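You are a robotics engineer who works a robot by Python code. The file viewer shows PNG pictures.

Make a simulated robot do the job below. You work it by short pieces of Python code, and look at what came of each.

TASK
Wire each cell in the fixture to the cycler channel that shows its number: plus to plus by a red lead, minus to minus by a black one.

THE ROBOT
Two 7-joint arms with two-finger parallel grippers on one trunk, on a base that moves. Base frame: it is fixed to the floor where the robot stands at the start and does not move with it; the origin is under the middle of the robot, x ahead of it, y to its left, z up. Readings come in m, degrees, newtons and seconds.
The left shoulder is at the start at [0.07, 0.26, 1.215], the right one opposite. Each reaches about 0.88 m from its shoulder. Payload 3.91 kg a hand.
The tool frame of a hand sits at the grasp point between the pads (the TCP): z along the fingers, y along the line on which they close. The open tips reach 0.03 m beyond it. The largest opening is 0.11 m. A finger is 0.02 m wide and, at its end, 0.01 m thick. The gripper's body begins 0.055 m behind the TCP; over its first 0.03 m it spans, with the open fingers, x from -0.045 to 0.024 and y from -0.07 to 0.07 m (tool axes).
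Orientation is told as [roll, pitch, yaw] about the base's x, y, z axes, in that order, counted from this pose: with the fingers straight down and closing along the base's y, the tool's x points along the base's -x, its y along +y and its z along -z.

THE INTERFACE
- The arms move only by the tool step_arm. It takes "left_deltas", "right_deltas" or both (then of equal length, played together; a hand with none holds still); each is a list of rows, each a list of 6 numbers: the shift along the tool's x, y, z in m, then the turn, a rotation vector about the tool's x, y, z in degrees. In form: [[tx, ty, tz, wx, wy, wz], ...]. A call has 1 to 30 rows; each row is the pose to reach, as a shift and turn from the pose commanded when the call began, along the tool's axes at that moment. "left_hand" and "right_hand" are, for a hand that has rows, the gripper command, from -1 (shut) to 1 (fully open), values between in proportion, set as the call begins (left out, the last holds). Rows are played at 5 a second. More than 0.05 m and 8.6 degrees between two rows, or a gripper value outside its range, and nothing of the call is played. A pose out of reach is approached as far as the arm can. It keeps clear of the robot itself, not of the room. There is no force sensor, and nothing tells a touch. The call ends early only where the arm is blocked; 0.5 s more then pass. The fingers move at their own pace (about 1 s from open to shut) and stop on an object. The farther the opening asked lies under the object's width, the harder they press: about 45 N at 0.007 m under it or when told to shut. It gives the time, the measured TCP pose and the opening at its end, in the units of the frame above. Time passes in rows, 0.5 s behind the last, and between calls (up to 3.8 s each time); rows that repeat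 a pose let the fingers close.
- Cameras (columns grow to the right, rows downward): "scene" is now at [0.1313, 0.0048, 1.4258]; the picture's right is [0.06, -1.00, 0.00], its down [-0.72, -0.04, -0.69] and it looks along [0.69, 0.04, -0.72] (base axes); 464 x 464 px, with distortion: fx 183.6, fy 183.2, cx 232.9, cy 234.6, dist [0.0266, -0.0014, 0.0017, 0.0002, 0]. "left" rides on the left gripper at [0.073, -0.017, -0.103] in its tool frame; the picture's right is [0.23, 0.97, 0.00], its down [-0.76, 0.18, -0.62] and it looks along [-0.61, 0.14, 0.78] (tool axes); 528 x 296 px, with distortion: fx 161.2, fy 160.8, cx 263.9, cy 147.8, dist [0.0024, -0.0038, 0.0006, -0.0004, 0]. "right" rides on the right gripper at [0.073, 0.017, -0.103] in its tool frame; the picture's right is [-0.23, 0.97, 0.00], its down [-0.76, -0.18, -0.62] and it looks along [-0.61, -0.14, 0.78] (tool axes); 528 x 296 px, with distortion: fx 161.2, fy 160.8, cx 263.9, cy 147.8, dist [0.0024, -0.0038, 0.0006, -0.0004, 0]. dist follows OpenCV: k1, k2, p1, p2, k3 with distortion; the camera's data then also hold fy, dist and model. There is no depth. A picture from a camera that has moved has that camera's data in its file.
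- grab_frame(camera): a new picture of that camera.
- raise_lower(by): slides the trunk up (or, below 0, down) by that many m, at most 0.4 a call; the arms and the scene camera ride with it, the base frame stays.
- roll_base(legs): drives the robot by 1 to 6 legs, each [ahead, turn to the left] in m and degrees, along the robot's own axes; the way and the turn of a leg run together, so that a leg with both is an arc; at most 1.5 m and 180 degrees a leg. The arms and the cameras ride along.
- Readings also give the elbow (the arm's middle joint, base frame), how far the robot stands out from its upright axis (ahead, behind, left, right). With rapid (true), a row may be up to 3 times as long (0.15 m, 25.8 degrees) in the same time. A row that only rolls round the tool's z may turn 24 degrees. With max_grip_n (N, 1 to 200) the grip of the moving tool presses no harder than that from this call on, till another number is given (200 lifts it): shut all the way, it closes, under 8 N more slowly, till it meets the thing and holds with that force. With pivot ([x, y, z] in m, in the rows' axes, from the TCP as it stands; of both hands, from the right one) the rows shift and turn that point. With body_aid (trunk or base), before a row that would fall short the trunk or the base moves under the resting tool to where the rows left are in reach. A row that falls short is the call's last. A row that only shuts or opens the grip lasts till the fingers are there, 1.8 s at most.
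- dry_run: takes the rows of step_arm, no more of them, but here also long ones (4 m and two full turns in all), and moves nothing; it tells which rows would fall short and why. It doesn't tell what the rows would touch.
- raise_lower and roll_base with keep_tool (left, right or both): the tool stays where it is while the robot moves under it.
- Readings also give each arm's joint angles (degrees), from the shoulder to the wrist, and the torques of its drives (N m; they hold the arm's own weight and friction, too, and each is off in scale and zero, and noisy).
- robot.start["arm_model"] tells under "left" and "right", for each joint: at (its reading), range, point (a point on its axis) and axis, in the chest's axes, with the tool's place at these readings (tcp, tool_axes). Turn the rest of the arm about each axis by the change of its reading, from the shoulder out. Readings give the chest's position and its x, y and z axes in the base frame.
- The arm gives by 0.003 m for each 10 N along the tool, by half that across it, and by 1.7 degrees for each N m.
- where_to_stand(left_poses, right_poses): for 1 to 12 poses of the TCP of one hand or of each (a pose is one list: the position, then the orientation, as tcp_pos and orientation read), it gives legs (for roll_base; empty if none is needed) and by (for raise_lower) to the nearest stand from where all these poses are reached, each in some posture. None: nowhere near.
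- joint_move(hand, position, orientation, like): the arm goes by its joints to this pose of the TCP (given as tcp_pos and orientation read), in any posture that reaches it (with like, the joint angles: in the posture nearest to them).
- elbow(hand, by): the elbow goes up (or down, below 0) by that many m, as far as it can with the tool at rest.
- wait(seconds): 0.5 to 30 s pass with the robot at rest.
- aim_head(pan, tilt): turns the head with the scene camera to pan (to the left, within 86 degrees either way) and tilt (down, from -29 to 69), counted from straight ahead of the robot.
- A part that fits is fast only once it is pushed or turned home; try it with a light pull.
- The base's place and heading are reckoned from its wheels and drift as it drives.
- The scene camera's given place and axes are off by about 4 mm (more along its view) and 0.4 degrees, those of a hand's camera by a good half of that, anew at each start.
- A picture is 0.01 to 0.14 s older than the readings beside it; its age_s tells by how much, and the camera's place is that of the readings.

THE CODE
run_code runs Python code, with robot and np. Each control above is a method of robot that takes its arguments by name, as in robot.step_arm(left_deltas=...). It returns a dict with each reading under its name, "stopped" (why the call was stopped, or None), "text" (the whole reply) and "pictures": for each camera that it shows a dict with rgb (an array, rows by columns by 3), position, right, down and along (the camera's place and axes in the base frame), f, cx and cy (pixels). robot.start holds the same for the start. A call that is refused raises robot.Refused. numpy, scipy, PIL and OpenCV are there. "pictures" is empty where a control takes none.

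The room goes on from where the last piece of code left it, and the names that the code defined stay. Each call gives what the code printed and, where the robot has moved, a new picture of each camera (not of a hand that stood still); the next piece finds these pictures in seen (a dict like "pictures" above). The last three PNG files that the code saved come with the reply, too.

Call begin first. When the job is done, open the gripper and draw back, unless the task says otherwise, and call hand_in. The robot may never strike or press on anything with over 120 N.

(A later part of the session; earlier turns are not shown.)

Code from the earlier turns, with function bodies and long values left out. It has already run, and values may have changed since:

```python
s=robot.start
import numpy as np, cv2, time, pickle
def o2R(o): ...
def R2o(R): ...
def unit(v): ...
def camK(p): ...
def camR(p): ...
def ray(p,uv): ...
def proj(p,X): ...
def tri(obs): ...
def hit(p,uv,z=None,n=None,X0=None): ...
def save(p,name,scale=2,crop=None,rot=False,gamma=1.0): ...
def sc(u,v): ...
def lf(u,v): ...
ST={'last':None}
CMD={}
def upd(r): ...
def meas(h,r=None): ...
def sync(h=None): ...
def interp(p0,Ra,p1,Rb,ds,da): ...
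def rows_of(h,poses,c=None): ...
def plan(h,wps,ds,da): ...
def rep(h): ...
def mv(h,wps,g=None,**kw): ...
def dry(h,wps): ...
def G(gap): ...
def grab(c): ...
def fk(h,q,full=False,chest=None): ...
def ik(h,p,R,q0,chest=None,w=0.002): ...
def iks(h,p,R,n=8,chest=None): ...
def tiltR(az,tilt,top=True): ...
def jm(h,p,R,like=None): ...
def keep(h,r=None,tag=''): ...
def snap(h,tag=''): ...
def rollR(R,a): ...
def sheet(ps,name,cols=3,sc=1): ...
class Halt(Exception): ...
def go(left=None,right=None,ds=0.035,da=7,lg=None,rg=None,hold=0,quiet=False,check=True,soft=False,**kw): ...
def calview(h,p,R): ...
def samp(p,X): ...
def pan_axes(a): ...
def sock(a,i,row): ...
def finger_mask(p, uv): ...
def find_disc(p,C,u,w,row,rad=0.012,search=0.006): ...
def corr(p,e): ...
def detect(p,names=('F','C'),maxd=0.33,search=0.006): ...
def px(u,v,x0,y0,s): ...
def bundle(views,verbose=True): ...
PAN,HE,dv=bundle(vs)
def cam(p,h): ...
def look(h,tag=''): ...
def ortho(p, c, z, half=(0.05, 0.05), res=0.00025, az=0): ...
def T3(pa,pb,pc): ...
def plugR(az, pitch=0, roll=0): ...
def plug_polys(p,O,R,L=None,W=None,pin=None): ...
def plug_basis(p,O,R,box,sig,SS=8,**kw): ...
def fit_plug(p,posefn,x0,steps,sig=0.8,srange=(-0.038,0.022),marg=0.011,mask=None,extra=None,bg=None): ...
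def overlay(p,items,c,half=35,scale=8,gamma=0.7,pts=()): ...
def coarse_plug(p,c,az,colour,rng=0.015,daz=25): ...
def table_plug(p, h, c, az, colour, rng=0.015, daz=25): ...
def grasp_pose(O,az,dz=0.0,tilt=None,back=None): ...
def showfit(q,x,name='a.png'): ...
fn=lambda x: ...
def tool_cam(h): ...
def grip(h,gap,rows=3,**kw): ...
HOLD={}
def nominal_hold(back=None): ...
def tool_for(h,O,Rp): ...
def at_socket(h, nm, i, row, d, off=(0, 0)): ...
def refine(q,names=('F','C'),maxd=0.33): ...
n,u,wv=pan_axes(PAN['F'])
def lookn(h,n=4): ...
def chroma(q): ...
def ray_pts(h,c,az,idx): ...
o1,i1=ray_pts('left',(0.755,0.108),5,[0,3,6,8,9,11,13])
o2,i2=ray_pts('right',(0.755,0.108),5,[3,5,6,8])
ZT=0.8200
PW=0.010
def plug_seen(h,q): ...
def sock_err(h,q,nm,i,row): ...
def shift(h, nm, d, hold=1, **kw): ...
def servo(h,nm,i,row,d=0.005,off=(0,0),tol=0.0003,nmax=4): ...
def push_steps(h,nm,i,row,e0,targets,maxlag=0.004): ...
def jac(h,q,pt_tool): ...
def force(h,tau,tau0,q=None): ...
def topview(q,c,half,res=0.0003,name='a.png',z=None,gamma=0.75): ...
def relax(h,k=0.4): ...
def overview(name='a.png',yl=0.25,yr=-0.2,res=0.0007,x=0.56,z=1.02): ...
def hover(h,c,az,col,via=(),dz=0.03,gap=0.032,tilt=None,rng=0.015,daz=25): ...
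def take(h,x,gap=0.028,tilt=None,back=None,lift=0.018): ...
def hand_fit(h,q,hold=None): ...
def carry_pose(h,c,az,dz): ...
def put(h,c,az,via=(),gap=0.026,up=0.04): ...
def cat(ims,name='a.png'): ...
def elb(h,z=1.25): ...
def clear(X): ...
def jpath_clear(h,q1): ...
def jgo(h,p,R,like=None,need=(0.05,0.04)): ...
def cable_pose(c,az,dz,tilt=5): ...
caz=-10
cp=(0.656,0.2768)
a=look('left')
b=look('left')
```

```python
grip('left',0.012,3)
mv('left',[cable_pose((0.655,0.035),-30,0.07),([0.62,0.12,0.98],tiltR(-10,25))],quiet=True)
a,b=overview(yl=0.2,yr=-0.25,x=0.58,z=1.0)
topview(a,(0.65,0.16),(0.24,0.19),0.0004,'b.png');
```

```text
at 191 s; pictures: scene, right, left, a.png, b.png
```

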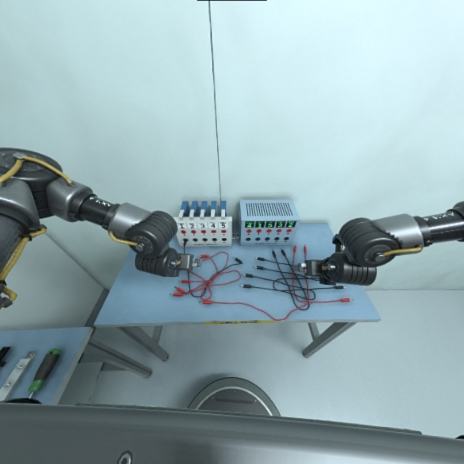

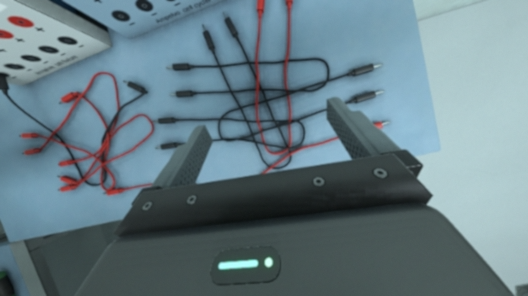

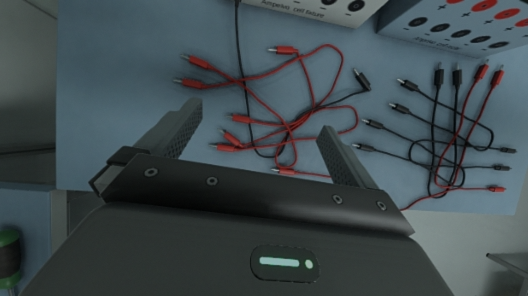

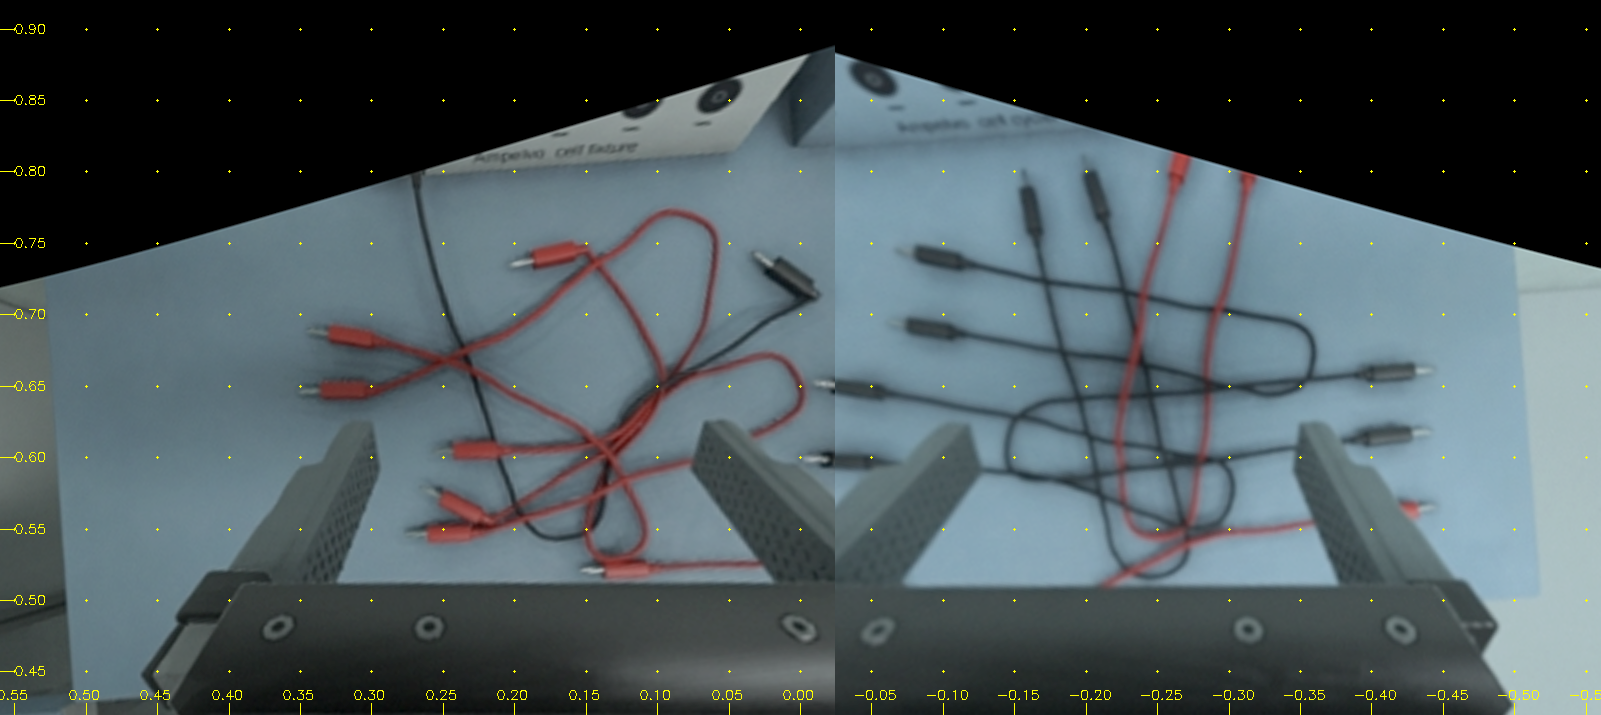

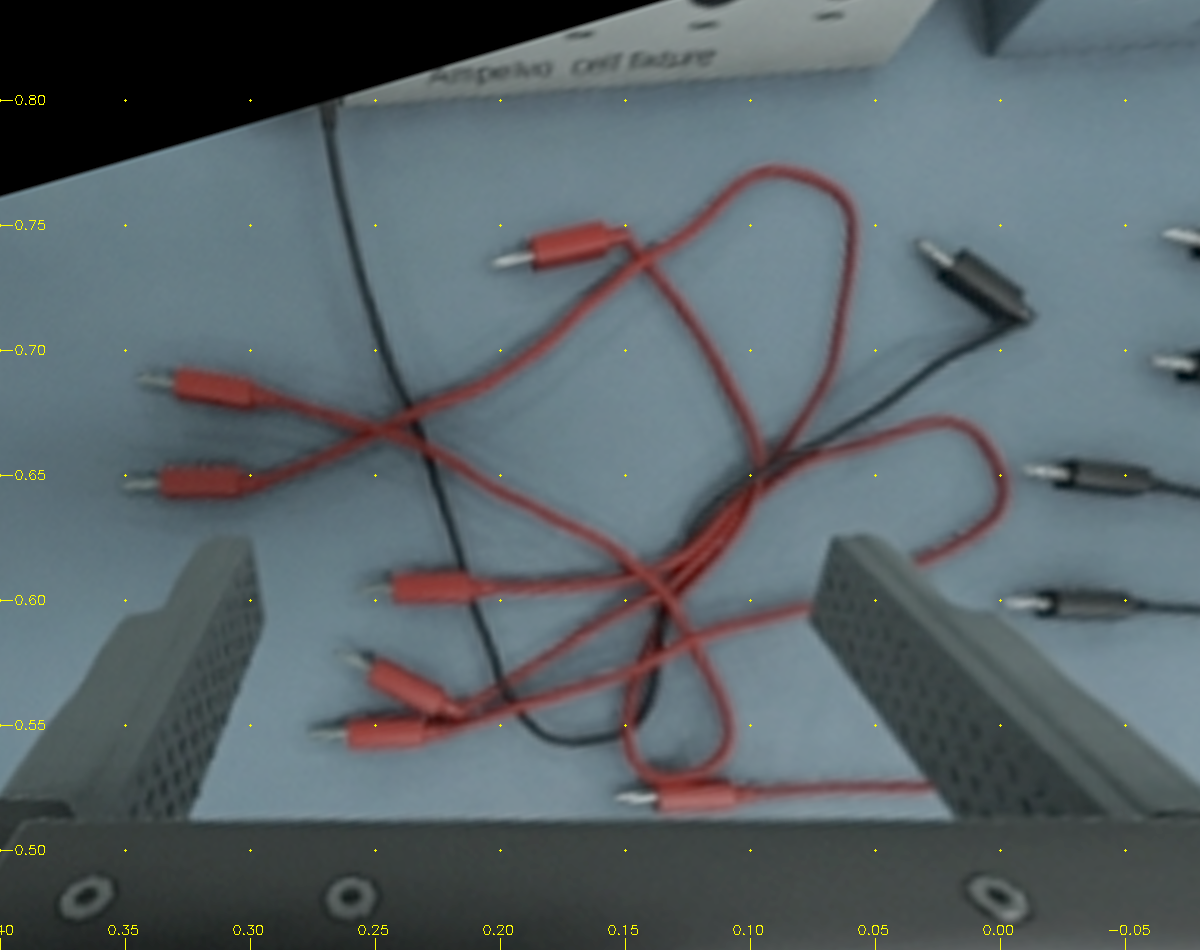

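```python
mv('left',[([0.58,0.34,1.02],tiltR(0,33))],quiet=True)
x,m,im=hover('right',(0.737,0.018),55,'k',via=[([0.66,-0.08,0.95],tiltR(35,42))]); rep('right')
cat([im])
```

```text
plug at [ 0.734   0.0201 49.6626] res 8.4 match 0.66
right [ 0.7169 -0.0103  0.8783] [   0.3   45.2 -124.9] gap 0.0316 err mm [-0.5 -0.4  0. ] [ 0.  -0.2 -0.1] q [74.6, 14.7, -119.3, 75.1, -8.9, -9.8, -89.6]
at 195 s; pictures: scene, right, left, a.png
```

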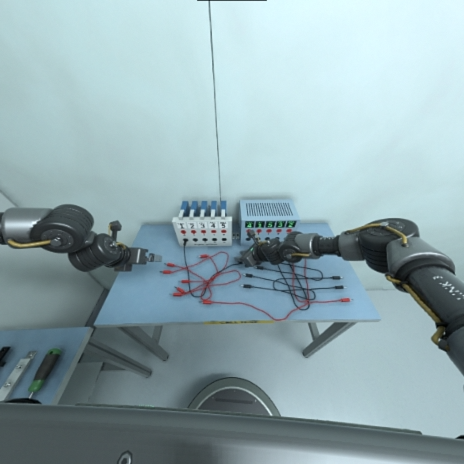

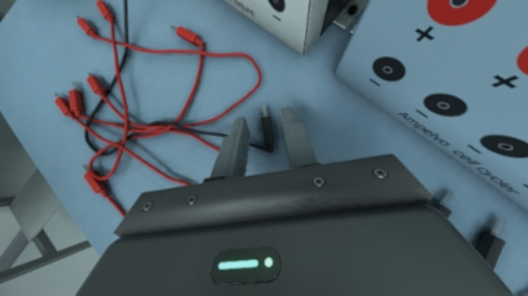

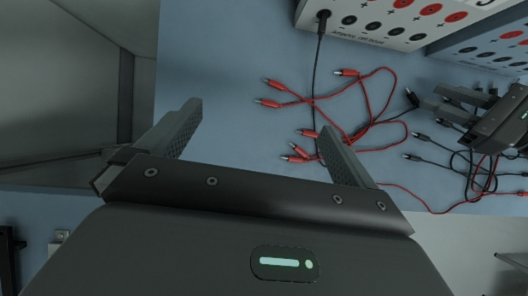

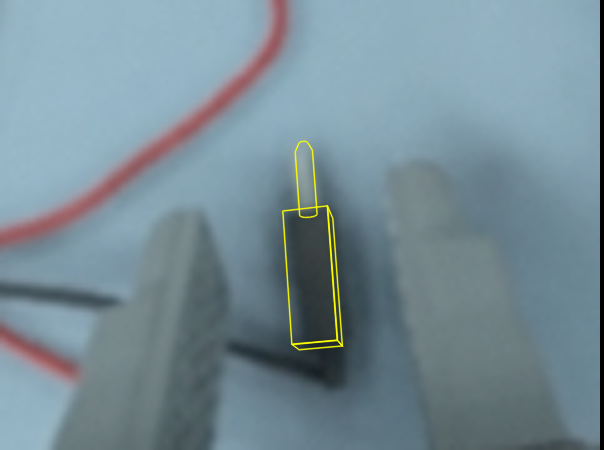

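```python
x[:2]-=0.001*plugR(x[2])[:2,1]; x[2]=51
im2,q=take('right',x,gap=0.026)
assert 0.0095<ST['last']['right_finger_gap']<0.0115
mv('right',[carry_pose('right',(0.745,-0.02),30,0.04),at_socket('right','C',1,0,0.035),at_socket('right','C',1,0,0.009)],ds=0.015,hold=2)
b,e=servo('right','C',1,0,0.008)
mv('left',[([0.66,0.22,0.97],tiltR(-35,50)),([0.735,0.085,0.915],tiltR(-62,62))],g=-1,hold=2)
b,_=refine(look('right')); a,da=refine(lookn('left',3)); O,Rp=plug_seen('right',b); S=sock(PAN['C'],1,0); print(len(da))
cat([im2]+[overlay(q,[(O,Rp)],proj(q,O+n*.01),half=(22,22),scale=10,gamma=g,pts=[S]) for q,g in ((b,.7),(a,.7),(chroma(a),1))])
```

```text
gap 0.0106 0.0106 touch mm 1.0 1.0 in hand (along, left) mm [-0.8  0.3] res 6.0
right [ 0.7679 -0.0874  0.8923] [  -0.2   44.8 -175.9] gap 0.0106 err mm [ 0.9  0.2 -0. ] [0.1 0.2 0. ] q [69.5, 14.5, -102.5, 74.6, -30.9, -47.5, -55.0]
  gap,right,up mm [ 7.74  0.05 -0.38] ang [-0.  -0.2] discs 8
  gap,right,up mm [ 7.66 -0.09 -0.31] ang [-0.  -0.2] discs 8
  gap,right,up mm [ 8.51 -0.47  0.43] ang [-0.  -0.2] discs 8
  gap,right,up mm [ 8.06 -0.42 -0.88] ang [-0.  -0.2] discs 8
  gap,right,up mm [8.14 0.1  0.95] ang [-0.1 -0.2] discs 9
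left [0.7346 0.085  0.9153] [  0.7  62.  118.4] gap 0.0 err mm [-0.4  0.   0.3] [-0.2  0.3 -0.2] q [67.7, 29.0, -109.4, 74.3, 3.2, 9.5, -107.4]
6
at 207 s; pictures: scene, right, left, a.png
```

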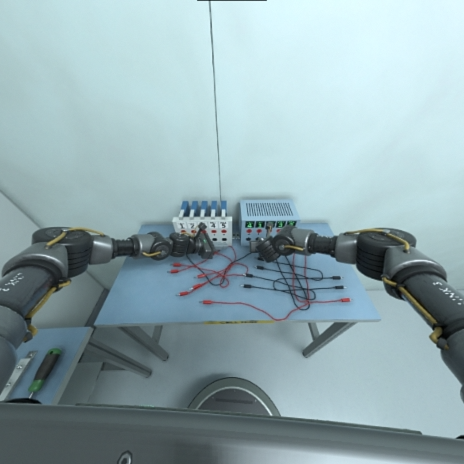

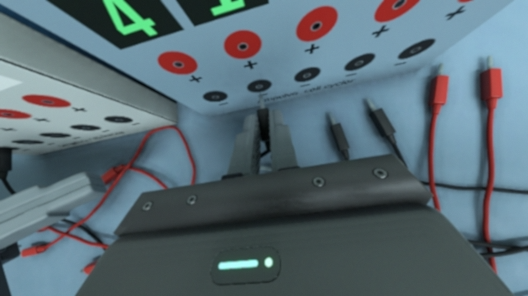

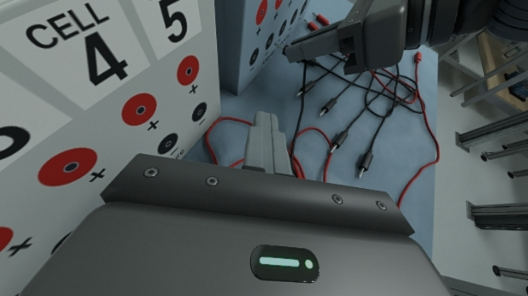

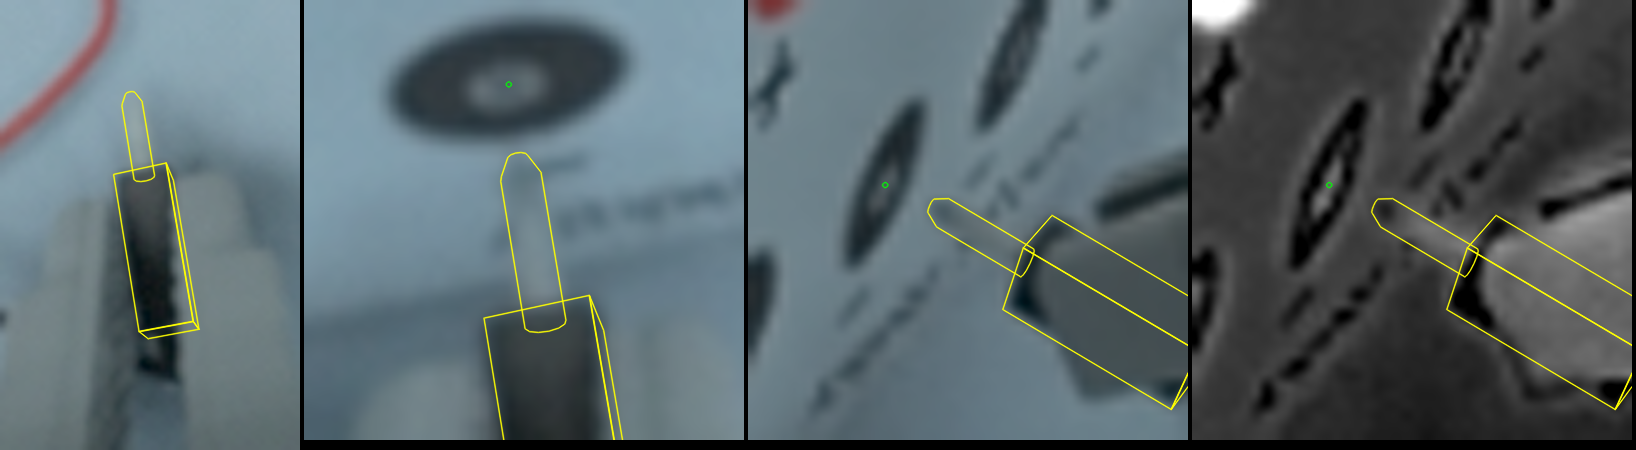

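```python
lib8=r'''
def servo(h,nm,i,row,d=0.005,off=(0,0),tol=0.00055,nmax=4,gain=0.7):
    for k in range(nmax+1):
        q,det=refine(look(h),maxd=0.28); e,an=sock_err(h,q,nm,i,row)
        print('  gap,right,up mm',(e*1e3).round(2),'ang',an.round(1),'discs',len(det))
        c=np.array([e[0]-d,off[0]-e[1],off[1]-e[2]])
        if (np.abs(c[1:]).max()<tol and abs(c[0])<0.0012) or k==nmax: break
        shift(h,nm,c*gain,hold=2,check=False)
    return q,e
def push_steps(h,nm,i,row,cur,targets,maxlag=0.004,stop=None):
    for t in targets:
        r=shift(h,nm,(cur-t,0,0),hold=1,check=False,ds=0.003,soft=True); cur=t
        q,det=refine(look(h),maxd=0.28); e,an=sock_err(h,q,nm,i,row); lag=e[0]-cur
        print('  cmd %.1f'%(t*1e3),'seen',(e*1e3).round(1),'lag %.1f'%(lag*1e3),an.round(1),len(det))
        if lag>maxlag or r['stopped'] or (stop and stop(e,lag)): break
    return q,e,cur
def plug_view(h,q,nm,i,row,scale=7):
    S=sock(PAN[nm],i,row); n=pan_axes(PAN[nm])[0]
    return overlay(q,[(S,plugR(PAN[nm][3]))],proj(q,S-n*.015),half=(30,32),scale=scale,gamma=.6)
def release(h,nm,i,row,gap=0.022):
    n=pan_axes(PAN[nm])[0]
    grip(h,gap,3); p,R=CMD[h]
    mv(h,[(p-n*0.008+[0,0,0.011],R),(p-n*0.033+[0,0,0.028],R)],ds=0.015,hold=1,quiet=True,check=False); relax(h)
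    q,_=refine(look(h),maxd=0.28); return q
def insert(h,nm,i,row,off=(0,0)):
    q,e=servo(h,nm,i,row,0.005,off)
    O,Rp=plug_seen(h,q); im0=overlay(q,[(O,Rp)],proj(q,O+Rp[:,0]*.01),half=(22,25),scale=9,pts=[sock(PAN[nm],i,row)])
    q,e,cur=push_steps(h,nm,i,row,e[0],[-0.002,-0.005,-0.008],0.0042)
    if e[0]>-0.0037:
        print('NOT ENTERED'); shift(h,nm,(cur-0.005,0,0),check=False,ds=0.004); return False,[im0]
    q,e,cur=push_steps(h,nm,i,row,cur,[-0.014,-0.019,-0.0215,-0.023,-0.0245,-0.026],0.0092,stop=lambda e,lag:e[0]<-0.0163 and lag>0.006)
    d=e[0]; im1=overlay(q,[plug_seen(h,q)],(264,118),half=(22,25),scale=9,gamma=.55)
    q,e,cur=push_steps(h,nm,i,row,cur,[d+0.0022,d-0.0003],0.01)
    if d>-0.0160 or e[0]>-0.0160:
        print('NOT HOME'); return False,[im0,im1]
    q=release(h,nm,i,row); print('seated',nm,i,row)
    return True,[im0,im1,plug_view(h,q,nm,i,row)]
'''
open('lib8.py','w').write(lib8); exec(lib8)
mv('left',[([0.66,0.22,0.98],tiltR(-35,50)),([0.60,0.32,1.02],tiltR(0,35))],quiet=True)
ok,ims=insert('right','C',1,0); cat(ims)
```

```text
gap,right,up mm [8.02 0.07 0.72] ang [-0.  -0.2] discs 8
  gap,right,up mm [ 5.45 -0.24  0.07] ang [-0.  -0.2] discs 8
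  cmd -2.0 seen [-1.7 -0.2 -0.4] lag 0.3 [-0.  -0.1] 8
  cmd -5.0 seen [-4.1 -0.2 -0.3] lag 0.9 [-0.2 -0.3] 8
  cmd -8.0 seen [-5.7 -0.2 -0.3] lag 2.3 [-0.3 -0.4] 8
  cmd -14.0 seen [-11.1  -0.2  -0.3] lag 2.9 [-0.3 -0.3] 8
  cmd -19.0 seen [-13.5  -0.2  -0.4] lag 5.5 [-0.3 -0.5] 8
  cmd -21.5 seen [-17.4  -0.3  -0.4] lag 4.1 [-0.2 -0.6] 6
  cmd -23.0 seen [-17.4  -0.3  -0.4] lag 5.6 [-0.2 -0.6] 6
  cmd -24.5 seen [-17.4  -0.3  -0.4] lag 7.1 [-0.2 -0.6] 6
  cmd -15.2 seen [-17.4  -0.3  -0.4] lag -2.2 [-0.  0.] 7
  cmd -17.7 seen [-17.4  -0.3  -0.4] lag 0.3 [-0.1 -0.1] 7
seated C 1 0
at 220 s; pictures: scene, right, left, a.png
```

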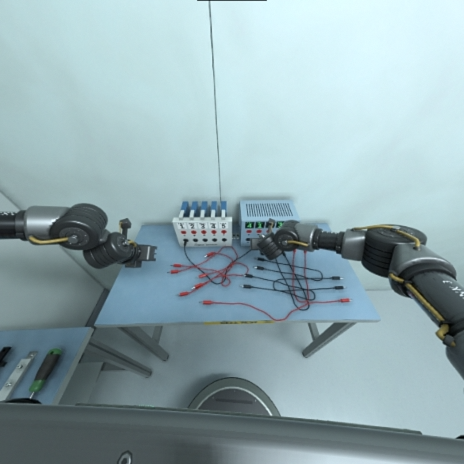

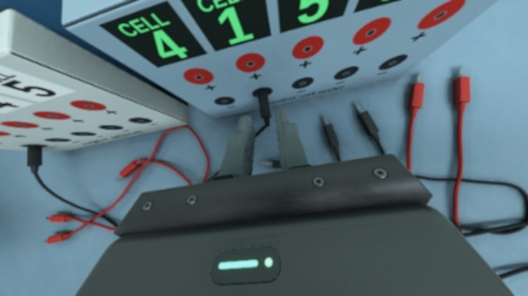

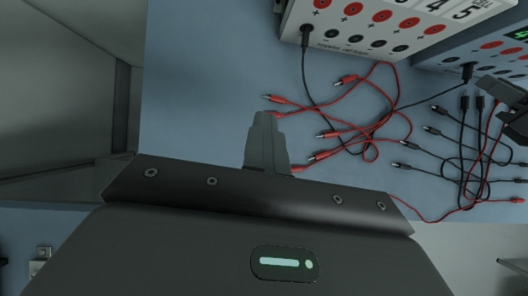

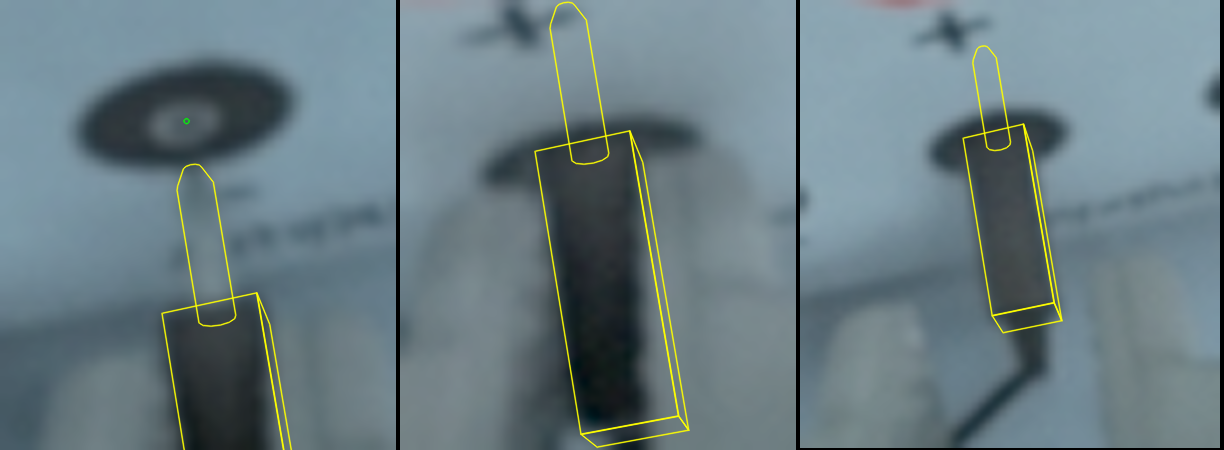

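```python
mv('right',[([0.70,-0.12,0.97],tiltR(0,40))],quiet=True)
a,b=overview(yl=0.17,yr=-0.24,x=0.60,z=0.98)
topview(a,(0.66,0.12),(0.24,0.17),0.0004,'b.png');topview(b,(0.66,-0.22),(0.24,0.17),0.0004,'c.png');
import os; os.remove('a.png')
```

```text
at 223 s; pictures: scene, right, left, b.png, c.png
```

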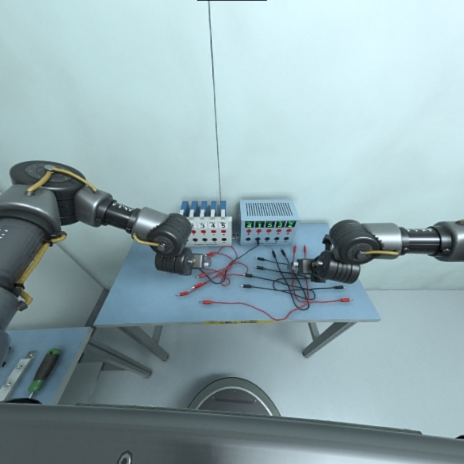

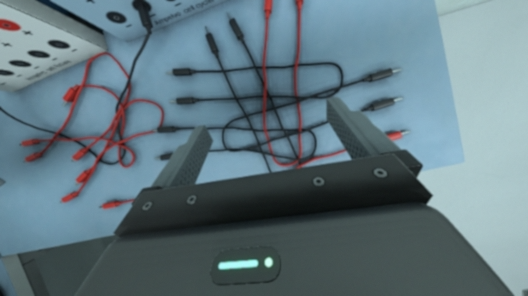

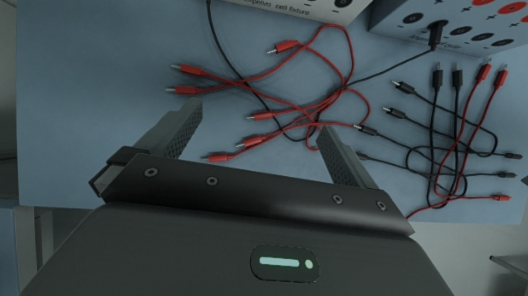

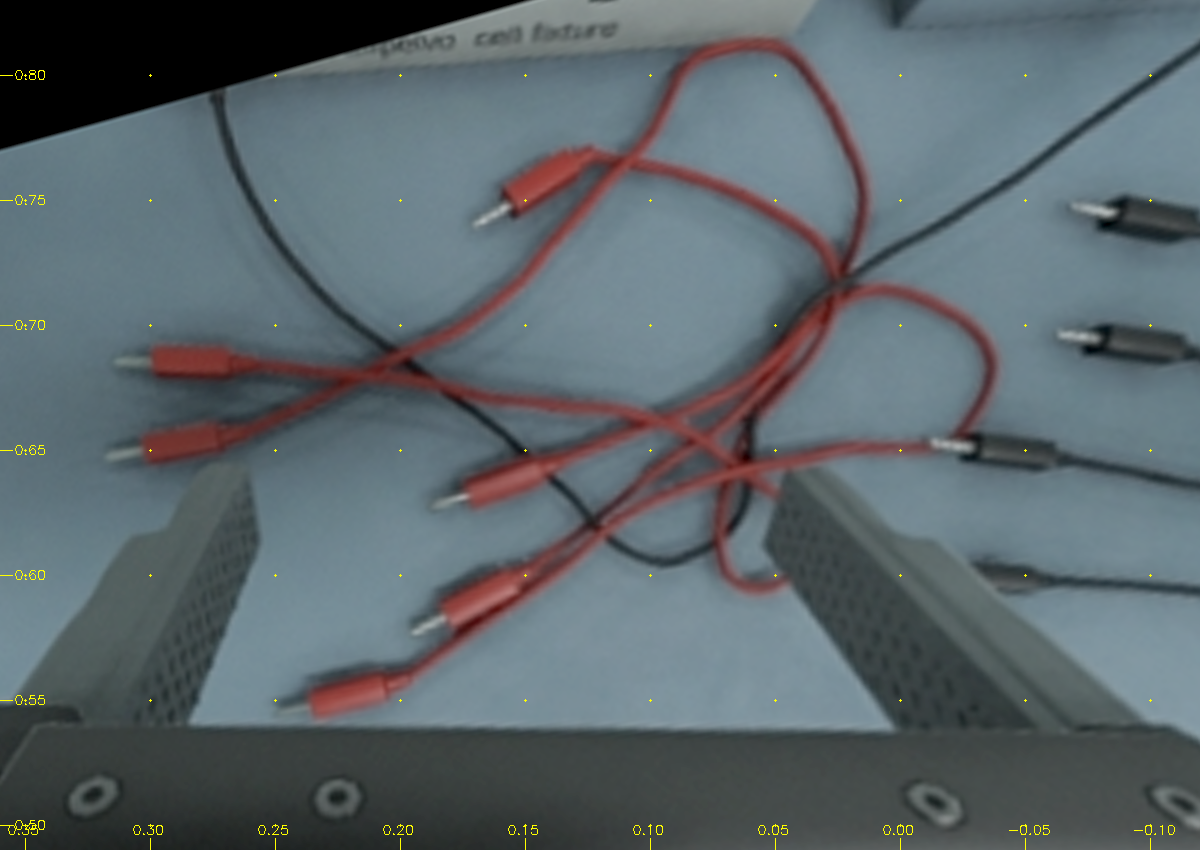

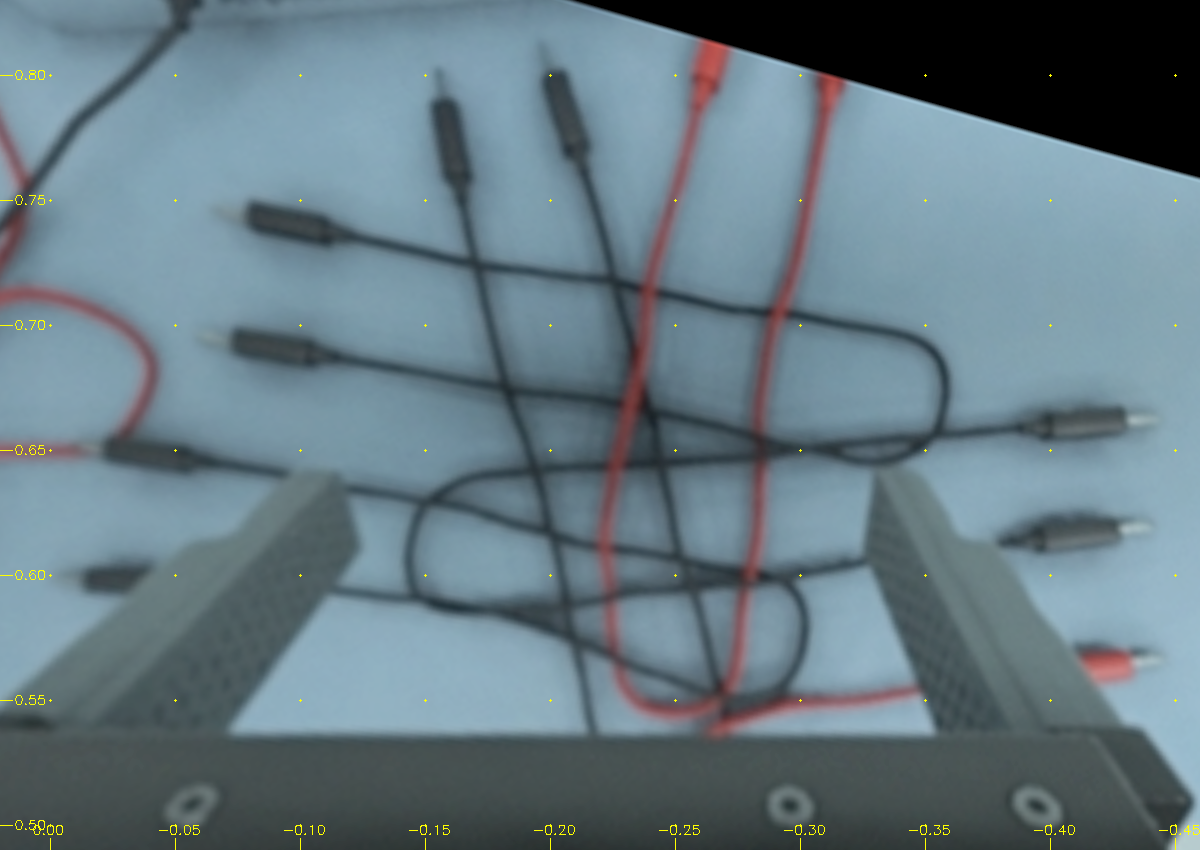

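```python
mv('right',[([0.66,-0.12,1.02],tiltR(20,38))],quiet=True)
x,m,im=hover('left',(0.686,0.299),90,'r',via=[([0.66,0.25,0.96],tiltR(45,25))],tilt=20,gap=0.028); rep('left')
assert m>0.75
im2,q=take('left',x,tilt=20,gap=0.024); rep('left'); cat([im,im2])
```

```text
plug at [ 0.6835  0.2959 87.7674] res 11.8 match 0.95
left [0.6845 0.2778 0.8801] [ -0.1  19.9 -90.1] gap 0.0276 err mm [-0.9 -0.5 -0.9] [-0.1  0.1 -0. ] q [82.3, 12.9, -118.8, 60.5, -75.1, -4.7, 51.2]
gap 0.0104 0.0104 touch mm 0.6 1.2 in hand (along, left) mm [1.2 0. ] res 6.1
left [0.6839 0.2753 0.8704] [ -0.1  20.  -92.2] gap 0.0104 err mm [ 0.4 -0.3  0.8] [0.  0.1 0.1] q [81.2, 12.7, -118.9, 60.2, -74.0, -6.0, 49.4]
at 232 s; pictures: scene, right, left, a.png
```

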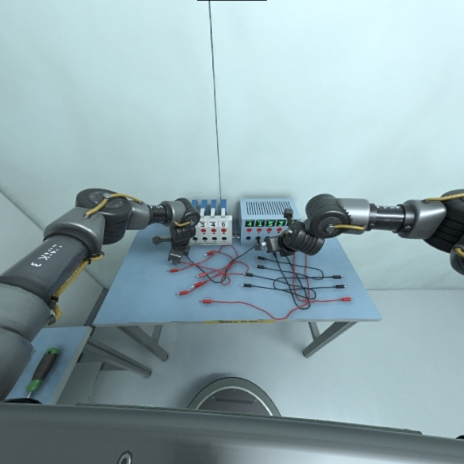

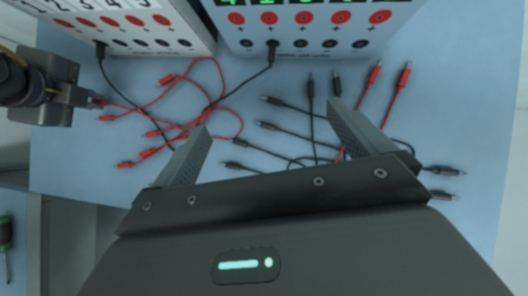

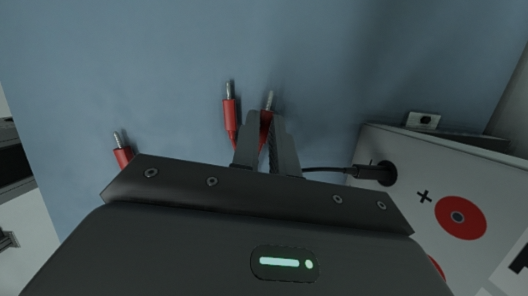

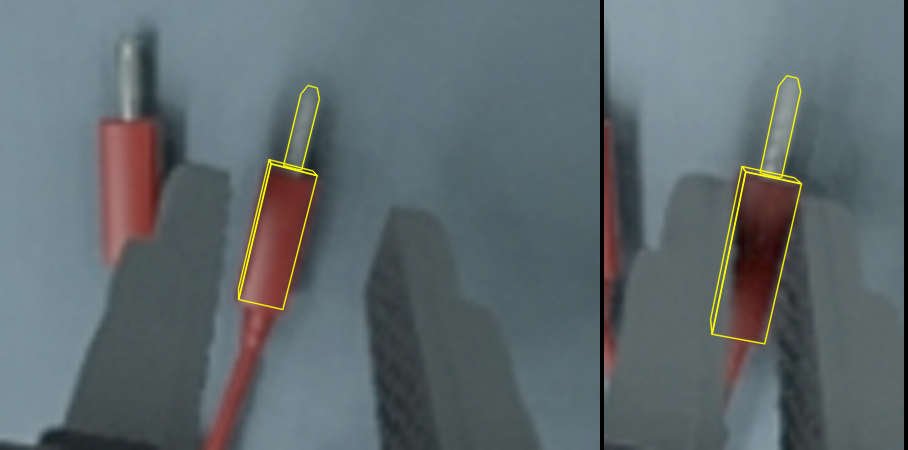

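```python
mv('right',[([0.63,0.02,1.0],tiltR(25,33))],hold=2,quiet=True)
def pull(h,pts,az,dz,watch=None,c=(0.68,0.14),half=(0.2,0.14),res=0.0007,maxlag=0.003,ds=0.015):
    ims=[]
    for c1 in pts:
        p0=CMD[h][0]; w=carry_pose(h,c1,az,dz) if len(c1)==2 else (np.array(c1),CMD[h][1])
        r=mv(h,[w],ds=ds,hold=1,quiet=True); d=unit(w[0]-p0)
        lag=-((meas(h)[0]+fk(h,r[h+'_joint angles'])[0])/2-CMD[h][0])@d
        print(c1,'lag %.1f'%(lag*1e3),'gap',r[h+'_finger_gap'])
        if watch: ims.append(topview(look(watch),c,half,res,None))
        if lag>maxlag: print('tension'); break
    return ims
ims=pull('left',[(0.69,0.35),(0.69,0.40),(0.69,0.45),(0.69,0.50)],88,0.02,'right')
sheet(ims,'a.png',2)
```

```text
(0.69, 0.35) lag 0.4 gap 0.0104
(0.69, 0.4) lag 0.4 gap 0.0104
(0.69, 0.45) lag -0.6 gap 0.0104
(0.69, 0.5) lag -0.5 gap 0.0104
at 240 s; pictures: scene, right, left, a.png
```

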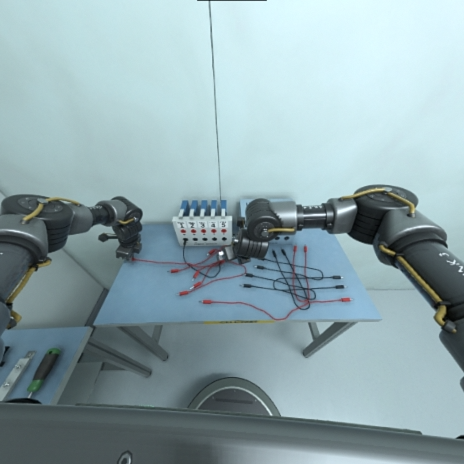

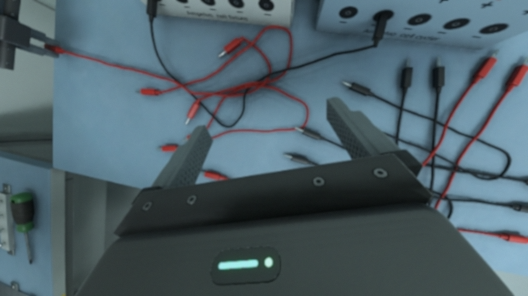

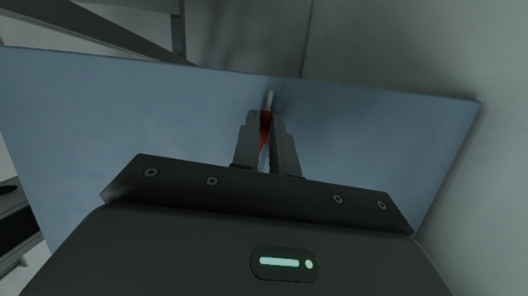

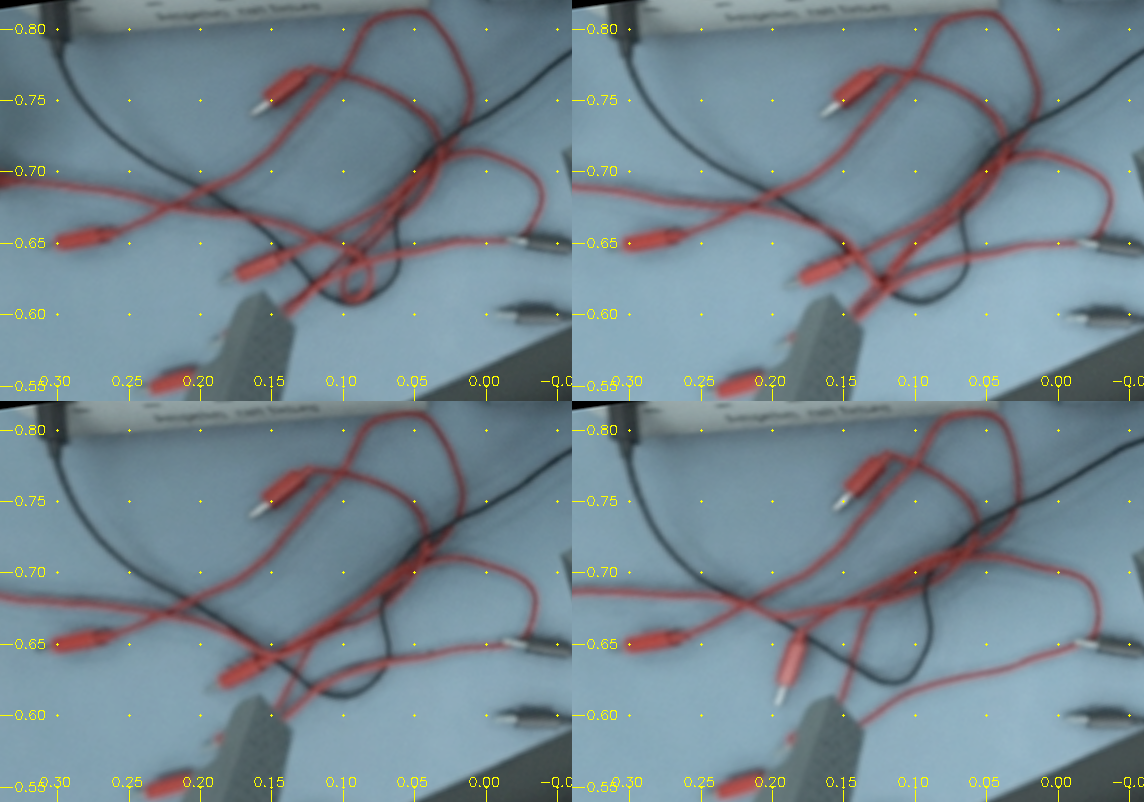

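```python
p0=cam(s['pictures']['left'],'left')
for uv in [(1030,340),(1250,610),(1480,880),(950,315)]: print(hit(p0,lf(*uv),z=0))
a=look('left'); save(a,'a.png',2,gamma=0.6)
```

```text
[0.9492 1.1578 0.    ]
[2.0052 2.9539 0.    ]
[ 7.0007 11.7993  0.    ]
[0.9298 0.8912 0.    ]
at 240 s; pictures: a.png
```

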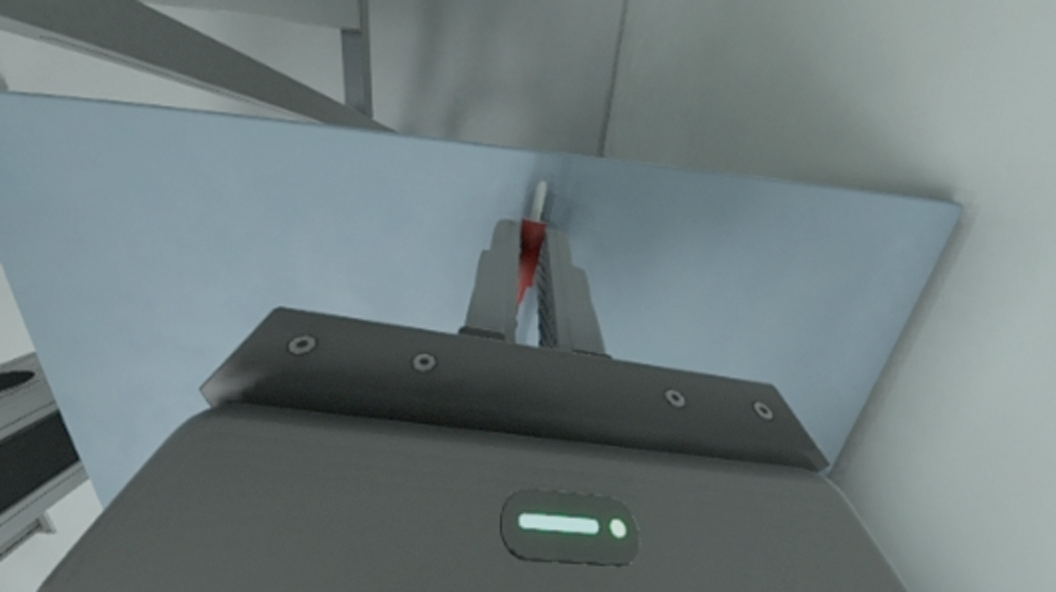

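```python
ims=pull('left',[(0.68,0.54),(0.67,0.58),(0.66,0.62),(0.65,0.66)],88,0.035,'right')
sheet(ims,'a.png',2); print(ST['last']['left_elbow'])
```

```text
(0.68, 0.54) lag -1.3 gap 0.0104
(0.67, 0.58) lag -1.3 gap 0.0104
(0.66, 0.62) lag -1.6 gap 0.0104
(0.65, 0.66) lag -0.6 gap 0.0104
[0.446, 0.5033, 1.2491]
at 246 s; pictures: scene, left, a.png
```

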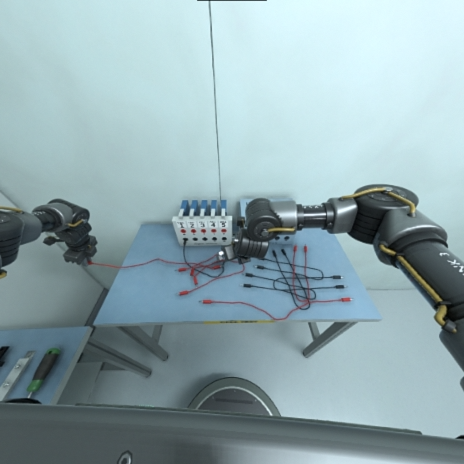

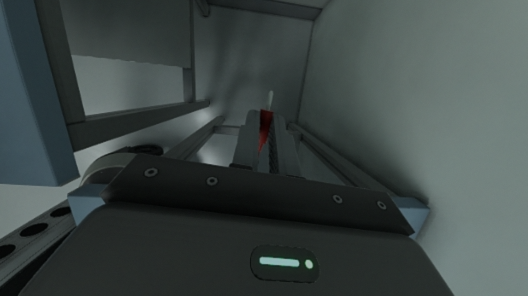

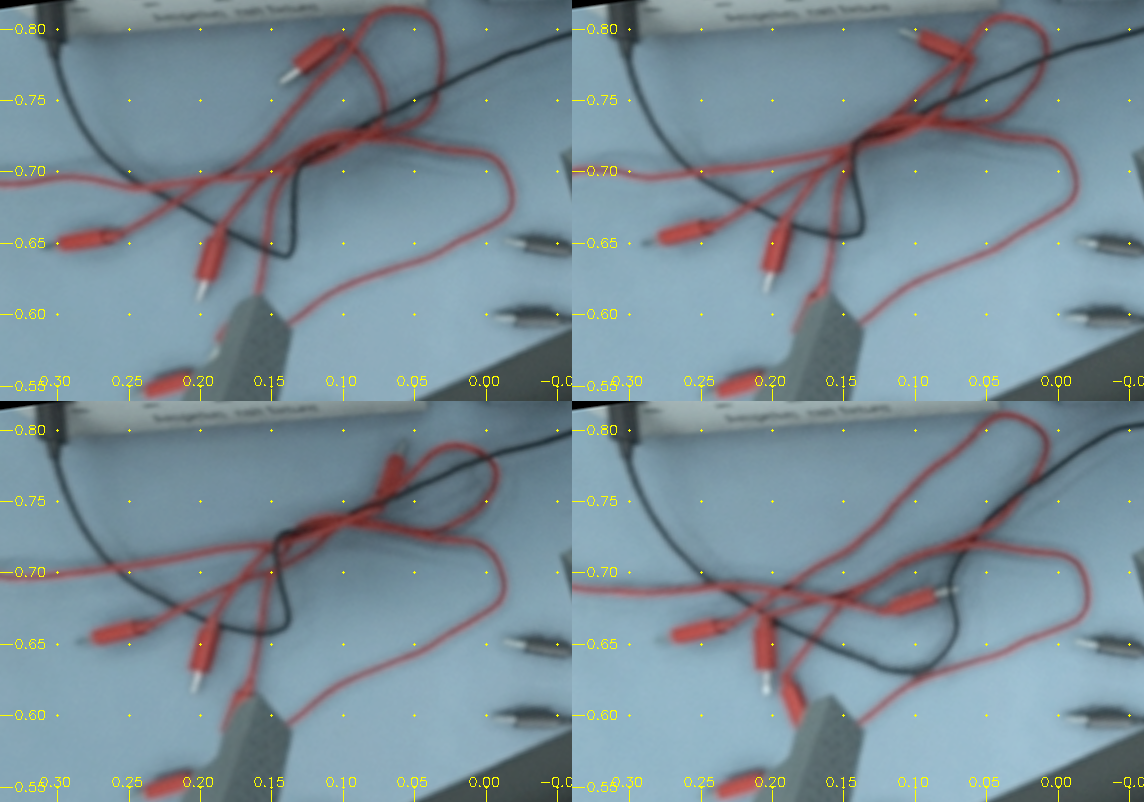

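```python
ims=pull('left',[(0.65,0.71),(0.65,0.76),(0.66,0.81),(0.67,0.85)],88,0.09,'right',c=(0.68,0.2))
sheet(ims,'a.png',2); print(ST['last']['left_elbow'])
```

```text
(0.65, 0.71) lag -0.1 gap 0.0104
(0.65, 0.76) lag -0.9 gap 0.0104
Traceback (most recent call last):
  File "code65", line 2, in <module>
    ims=pull('left',[(0.65,0.71),(0.65,0.76),(0.66,0.81),(0.67,0.85)],88,0.09,'right',c=(0.68,0.2))
  File "code62", line 7, in pull
    r=mv(h,[w],ds=ds,hold=1,quiet=True); d=unit(w[0]-p0)
Halt: DRY: left hand would fall short: row 3, 4, 5 (row 3: the arm is stretched; short by 0.007 m and 0.0 degrees; the last pose is in reach with the trunk moved by -0.1 m; with body_aid the robot looks for a place from which the rows are in reach)
at 252 s; pictures: scene, left
```

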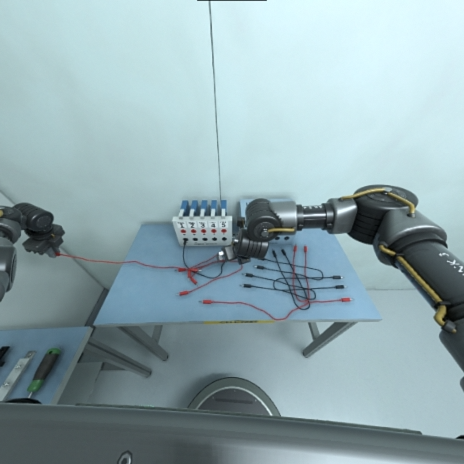

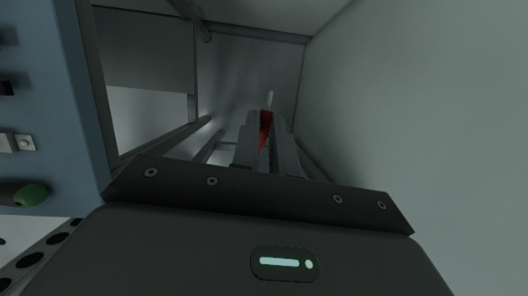

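```python
ims=[topview(look('right'),(0.68,0.2),(0.2,0.14),0.0007,None)]
for c1,dz in [((0.62,0.79),0.15),((0.62,0.80),0.22),((0.63,0.81),0.28)]:
    ims+=pull('left',[c1],88,dz,'right',c=(0.68,0.2))
sheet(ims,'a.png',2); print(ST['last']['left_elbow'])
```

```text
(0.62, 0.79) lag -1.0 gap 0.0104
(0.62, 0.8) lag -0.9 gap 0.0104
(0.63, 0.81) lag -1.1 gap 0.0104
[0.3972, 0.5562, 1.3021]
at 257 s; pictures: scene, left, a.png
```

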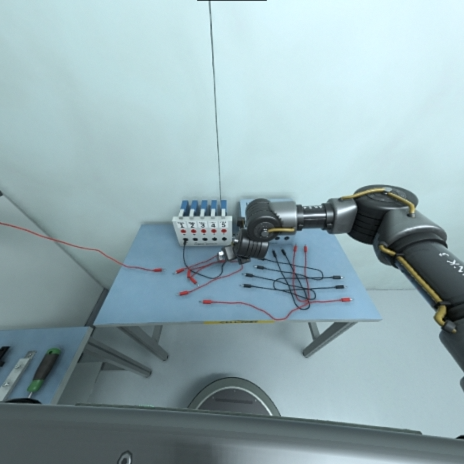

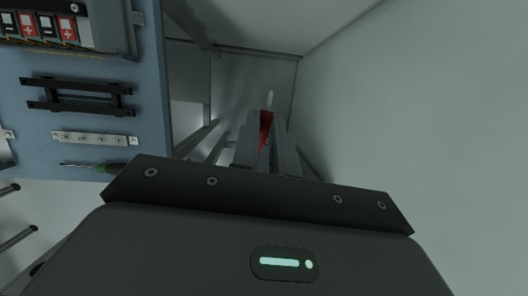

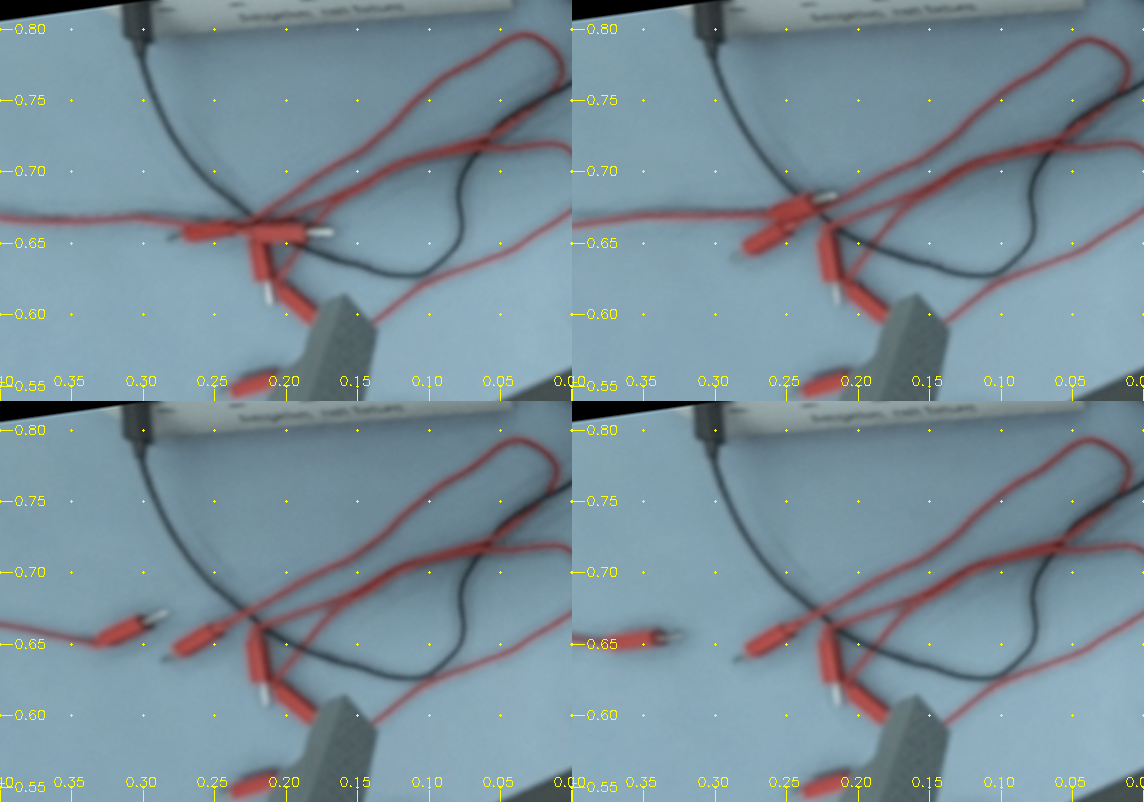

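```python
mv('right',[([0.62,-0.15,1.03],tiltR(10,33))],quiet=True)
h='left'
mv(h,[carry_pose(h,(0.70,0.66),55,0.36),carry_pose(h,(0.80,0.52),15,0.38),carry_pose(h,(0.83,0.47),0,0.28)],ds=0.03,hold=1)
i1=grab('scene')
mv(h,[carry_pose(h,(0.76,0.46),-5,0.21),carry_pose(h,(0.66,0.455),-25,0.12),carry_pose(h,(0.59,0.43),-50,0.04)],ds=0.025,hold=1)
i2=grab('scene')
cat([overlay(q,[],(160,255),half=(80,75),scale=4,gamma=.9) for q in (i1,i2)])
```

```text
Traceback (most recent call last):
  File "code67", line 4, in <module>
    mv(h,[carry_pose(h,(0.70,0.66),55,0.36),carry_pose(h,(0.80,0.52),15,0.38),carry_pose(h,(0.83,0.47),0,0.28)],ds=0.03,hold=1)
    ~~^^^^^^^^^^^^^^^^^^^^^^^^^^^^^^^^^^^^^^^^^^^^^^^^^^^^^^^^^^^^^^^^^^^^^^^^^^^^^^^^^^^^^^^^^^^^^^^^^^^^^^^^^^^^^^^^^^^^^^^^^
Halt: DRY: left hand would fall short: row 5, 6, 7, 8, 9, 10, 11, 12 (row 5: joint 6 at its end (1 is at the shoulder); short by 0.007 m and 1.0 degrees; another posture of the arm reaches the last pose; with body_aid the robot looks for a place from which the rows are in reach)
at 259 s; pictures: scene, right
```

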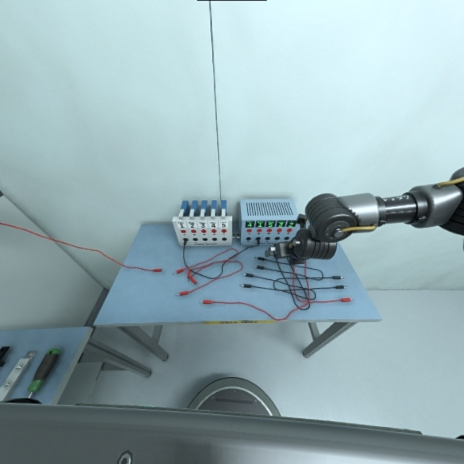

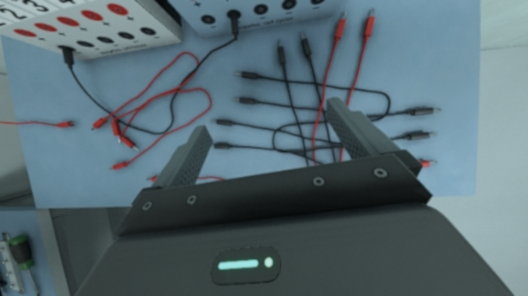

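```python
rep('left')
def hp(h,c,az,dz,tilt):
    R=tiltR(az,tilt); return np.array([c[0],c[1],ZT+PW/2+dz])-R@HOLD[h][0],R
def dry2(h,w,ds=0.04,da=8):
    ps=plan(h,w,ds,da)
    if len(ps)>30: ps=plan(h,w,0.09,20)
    return robot.dry_run(**{h+'_deltas':rows_of(h,ps)})['text']
w1=[hp(h,(0.70,0.66),55,0.36,50),hp(h,(0.80,0.52),15,0.38,55),hp(h,(0.83,0.47),0,0.28,50)]
w2=[hp(h,(0.76,0.46),-5,0.21,40),hp(h,(0.66,0.455),-25,0.12,28),hp(h,(0.59,0.43),-50,0.04,20)]
print(dry2(h,w1));print(dry2(h,w1+w2))
```

```text
left [0.6283 0.7889 1.1326] [  0.1  20.1 -92.1] gap 0.0104 err mm [-1.7  0.5  1. ] [ 0.1 -0.1 -0.1] q [79.4, 52.2, -9.3, 19.4, -56.2, -84.1, -83.5]
every row is in reach
left hand would fall short: row 19, 20, 21, 22, 23, 24, 25, 26 (row 19: joint 5, 7 at its end (1 is at the shoulder); short by 0.027 m and 5.0 degrees; another posture of the arm reaches the last pose; with body_aid the robot looks for a place from which the rows are in reach)
at 259 s; pictures: scene
```

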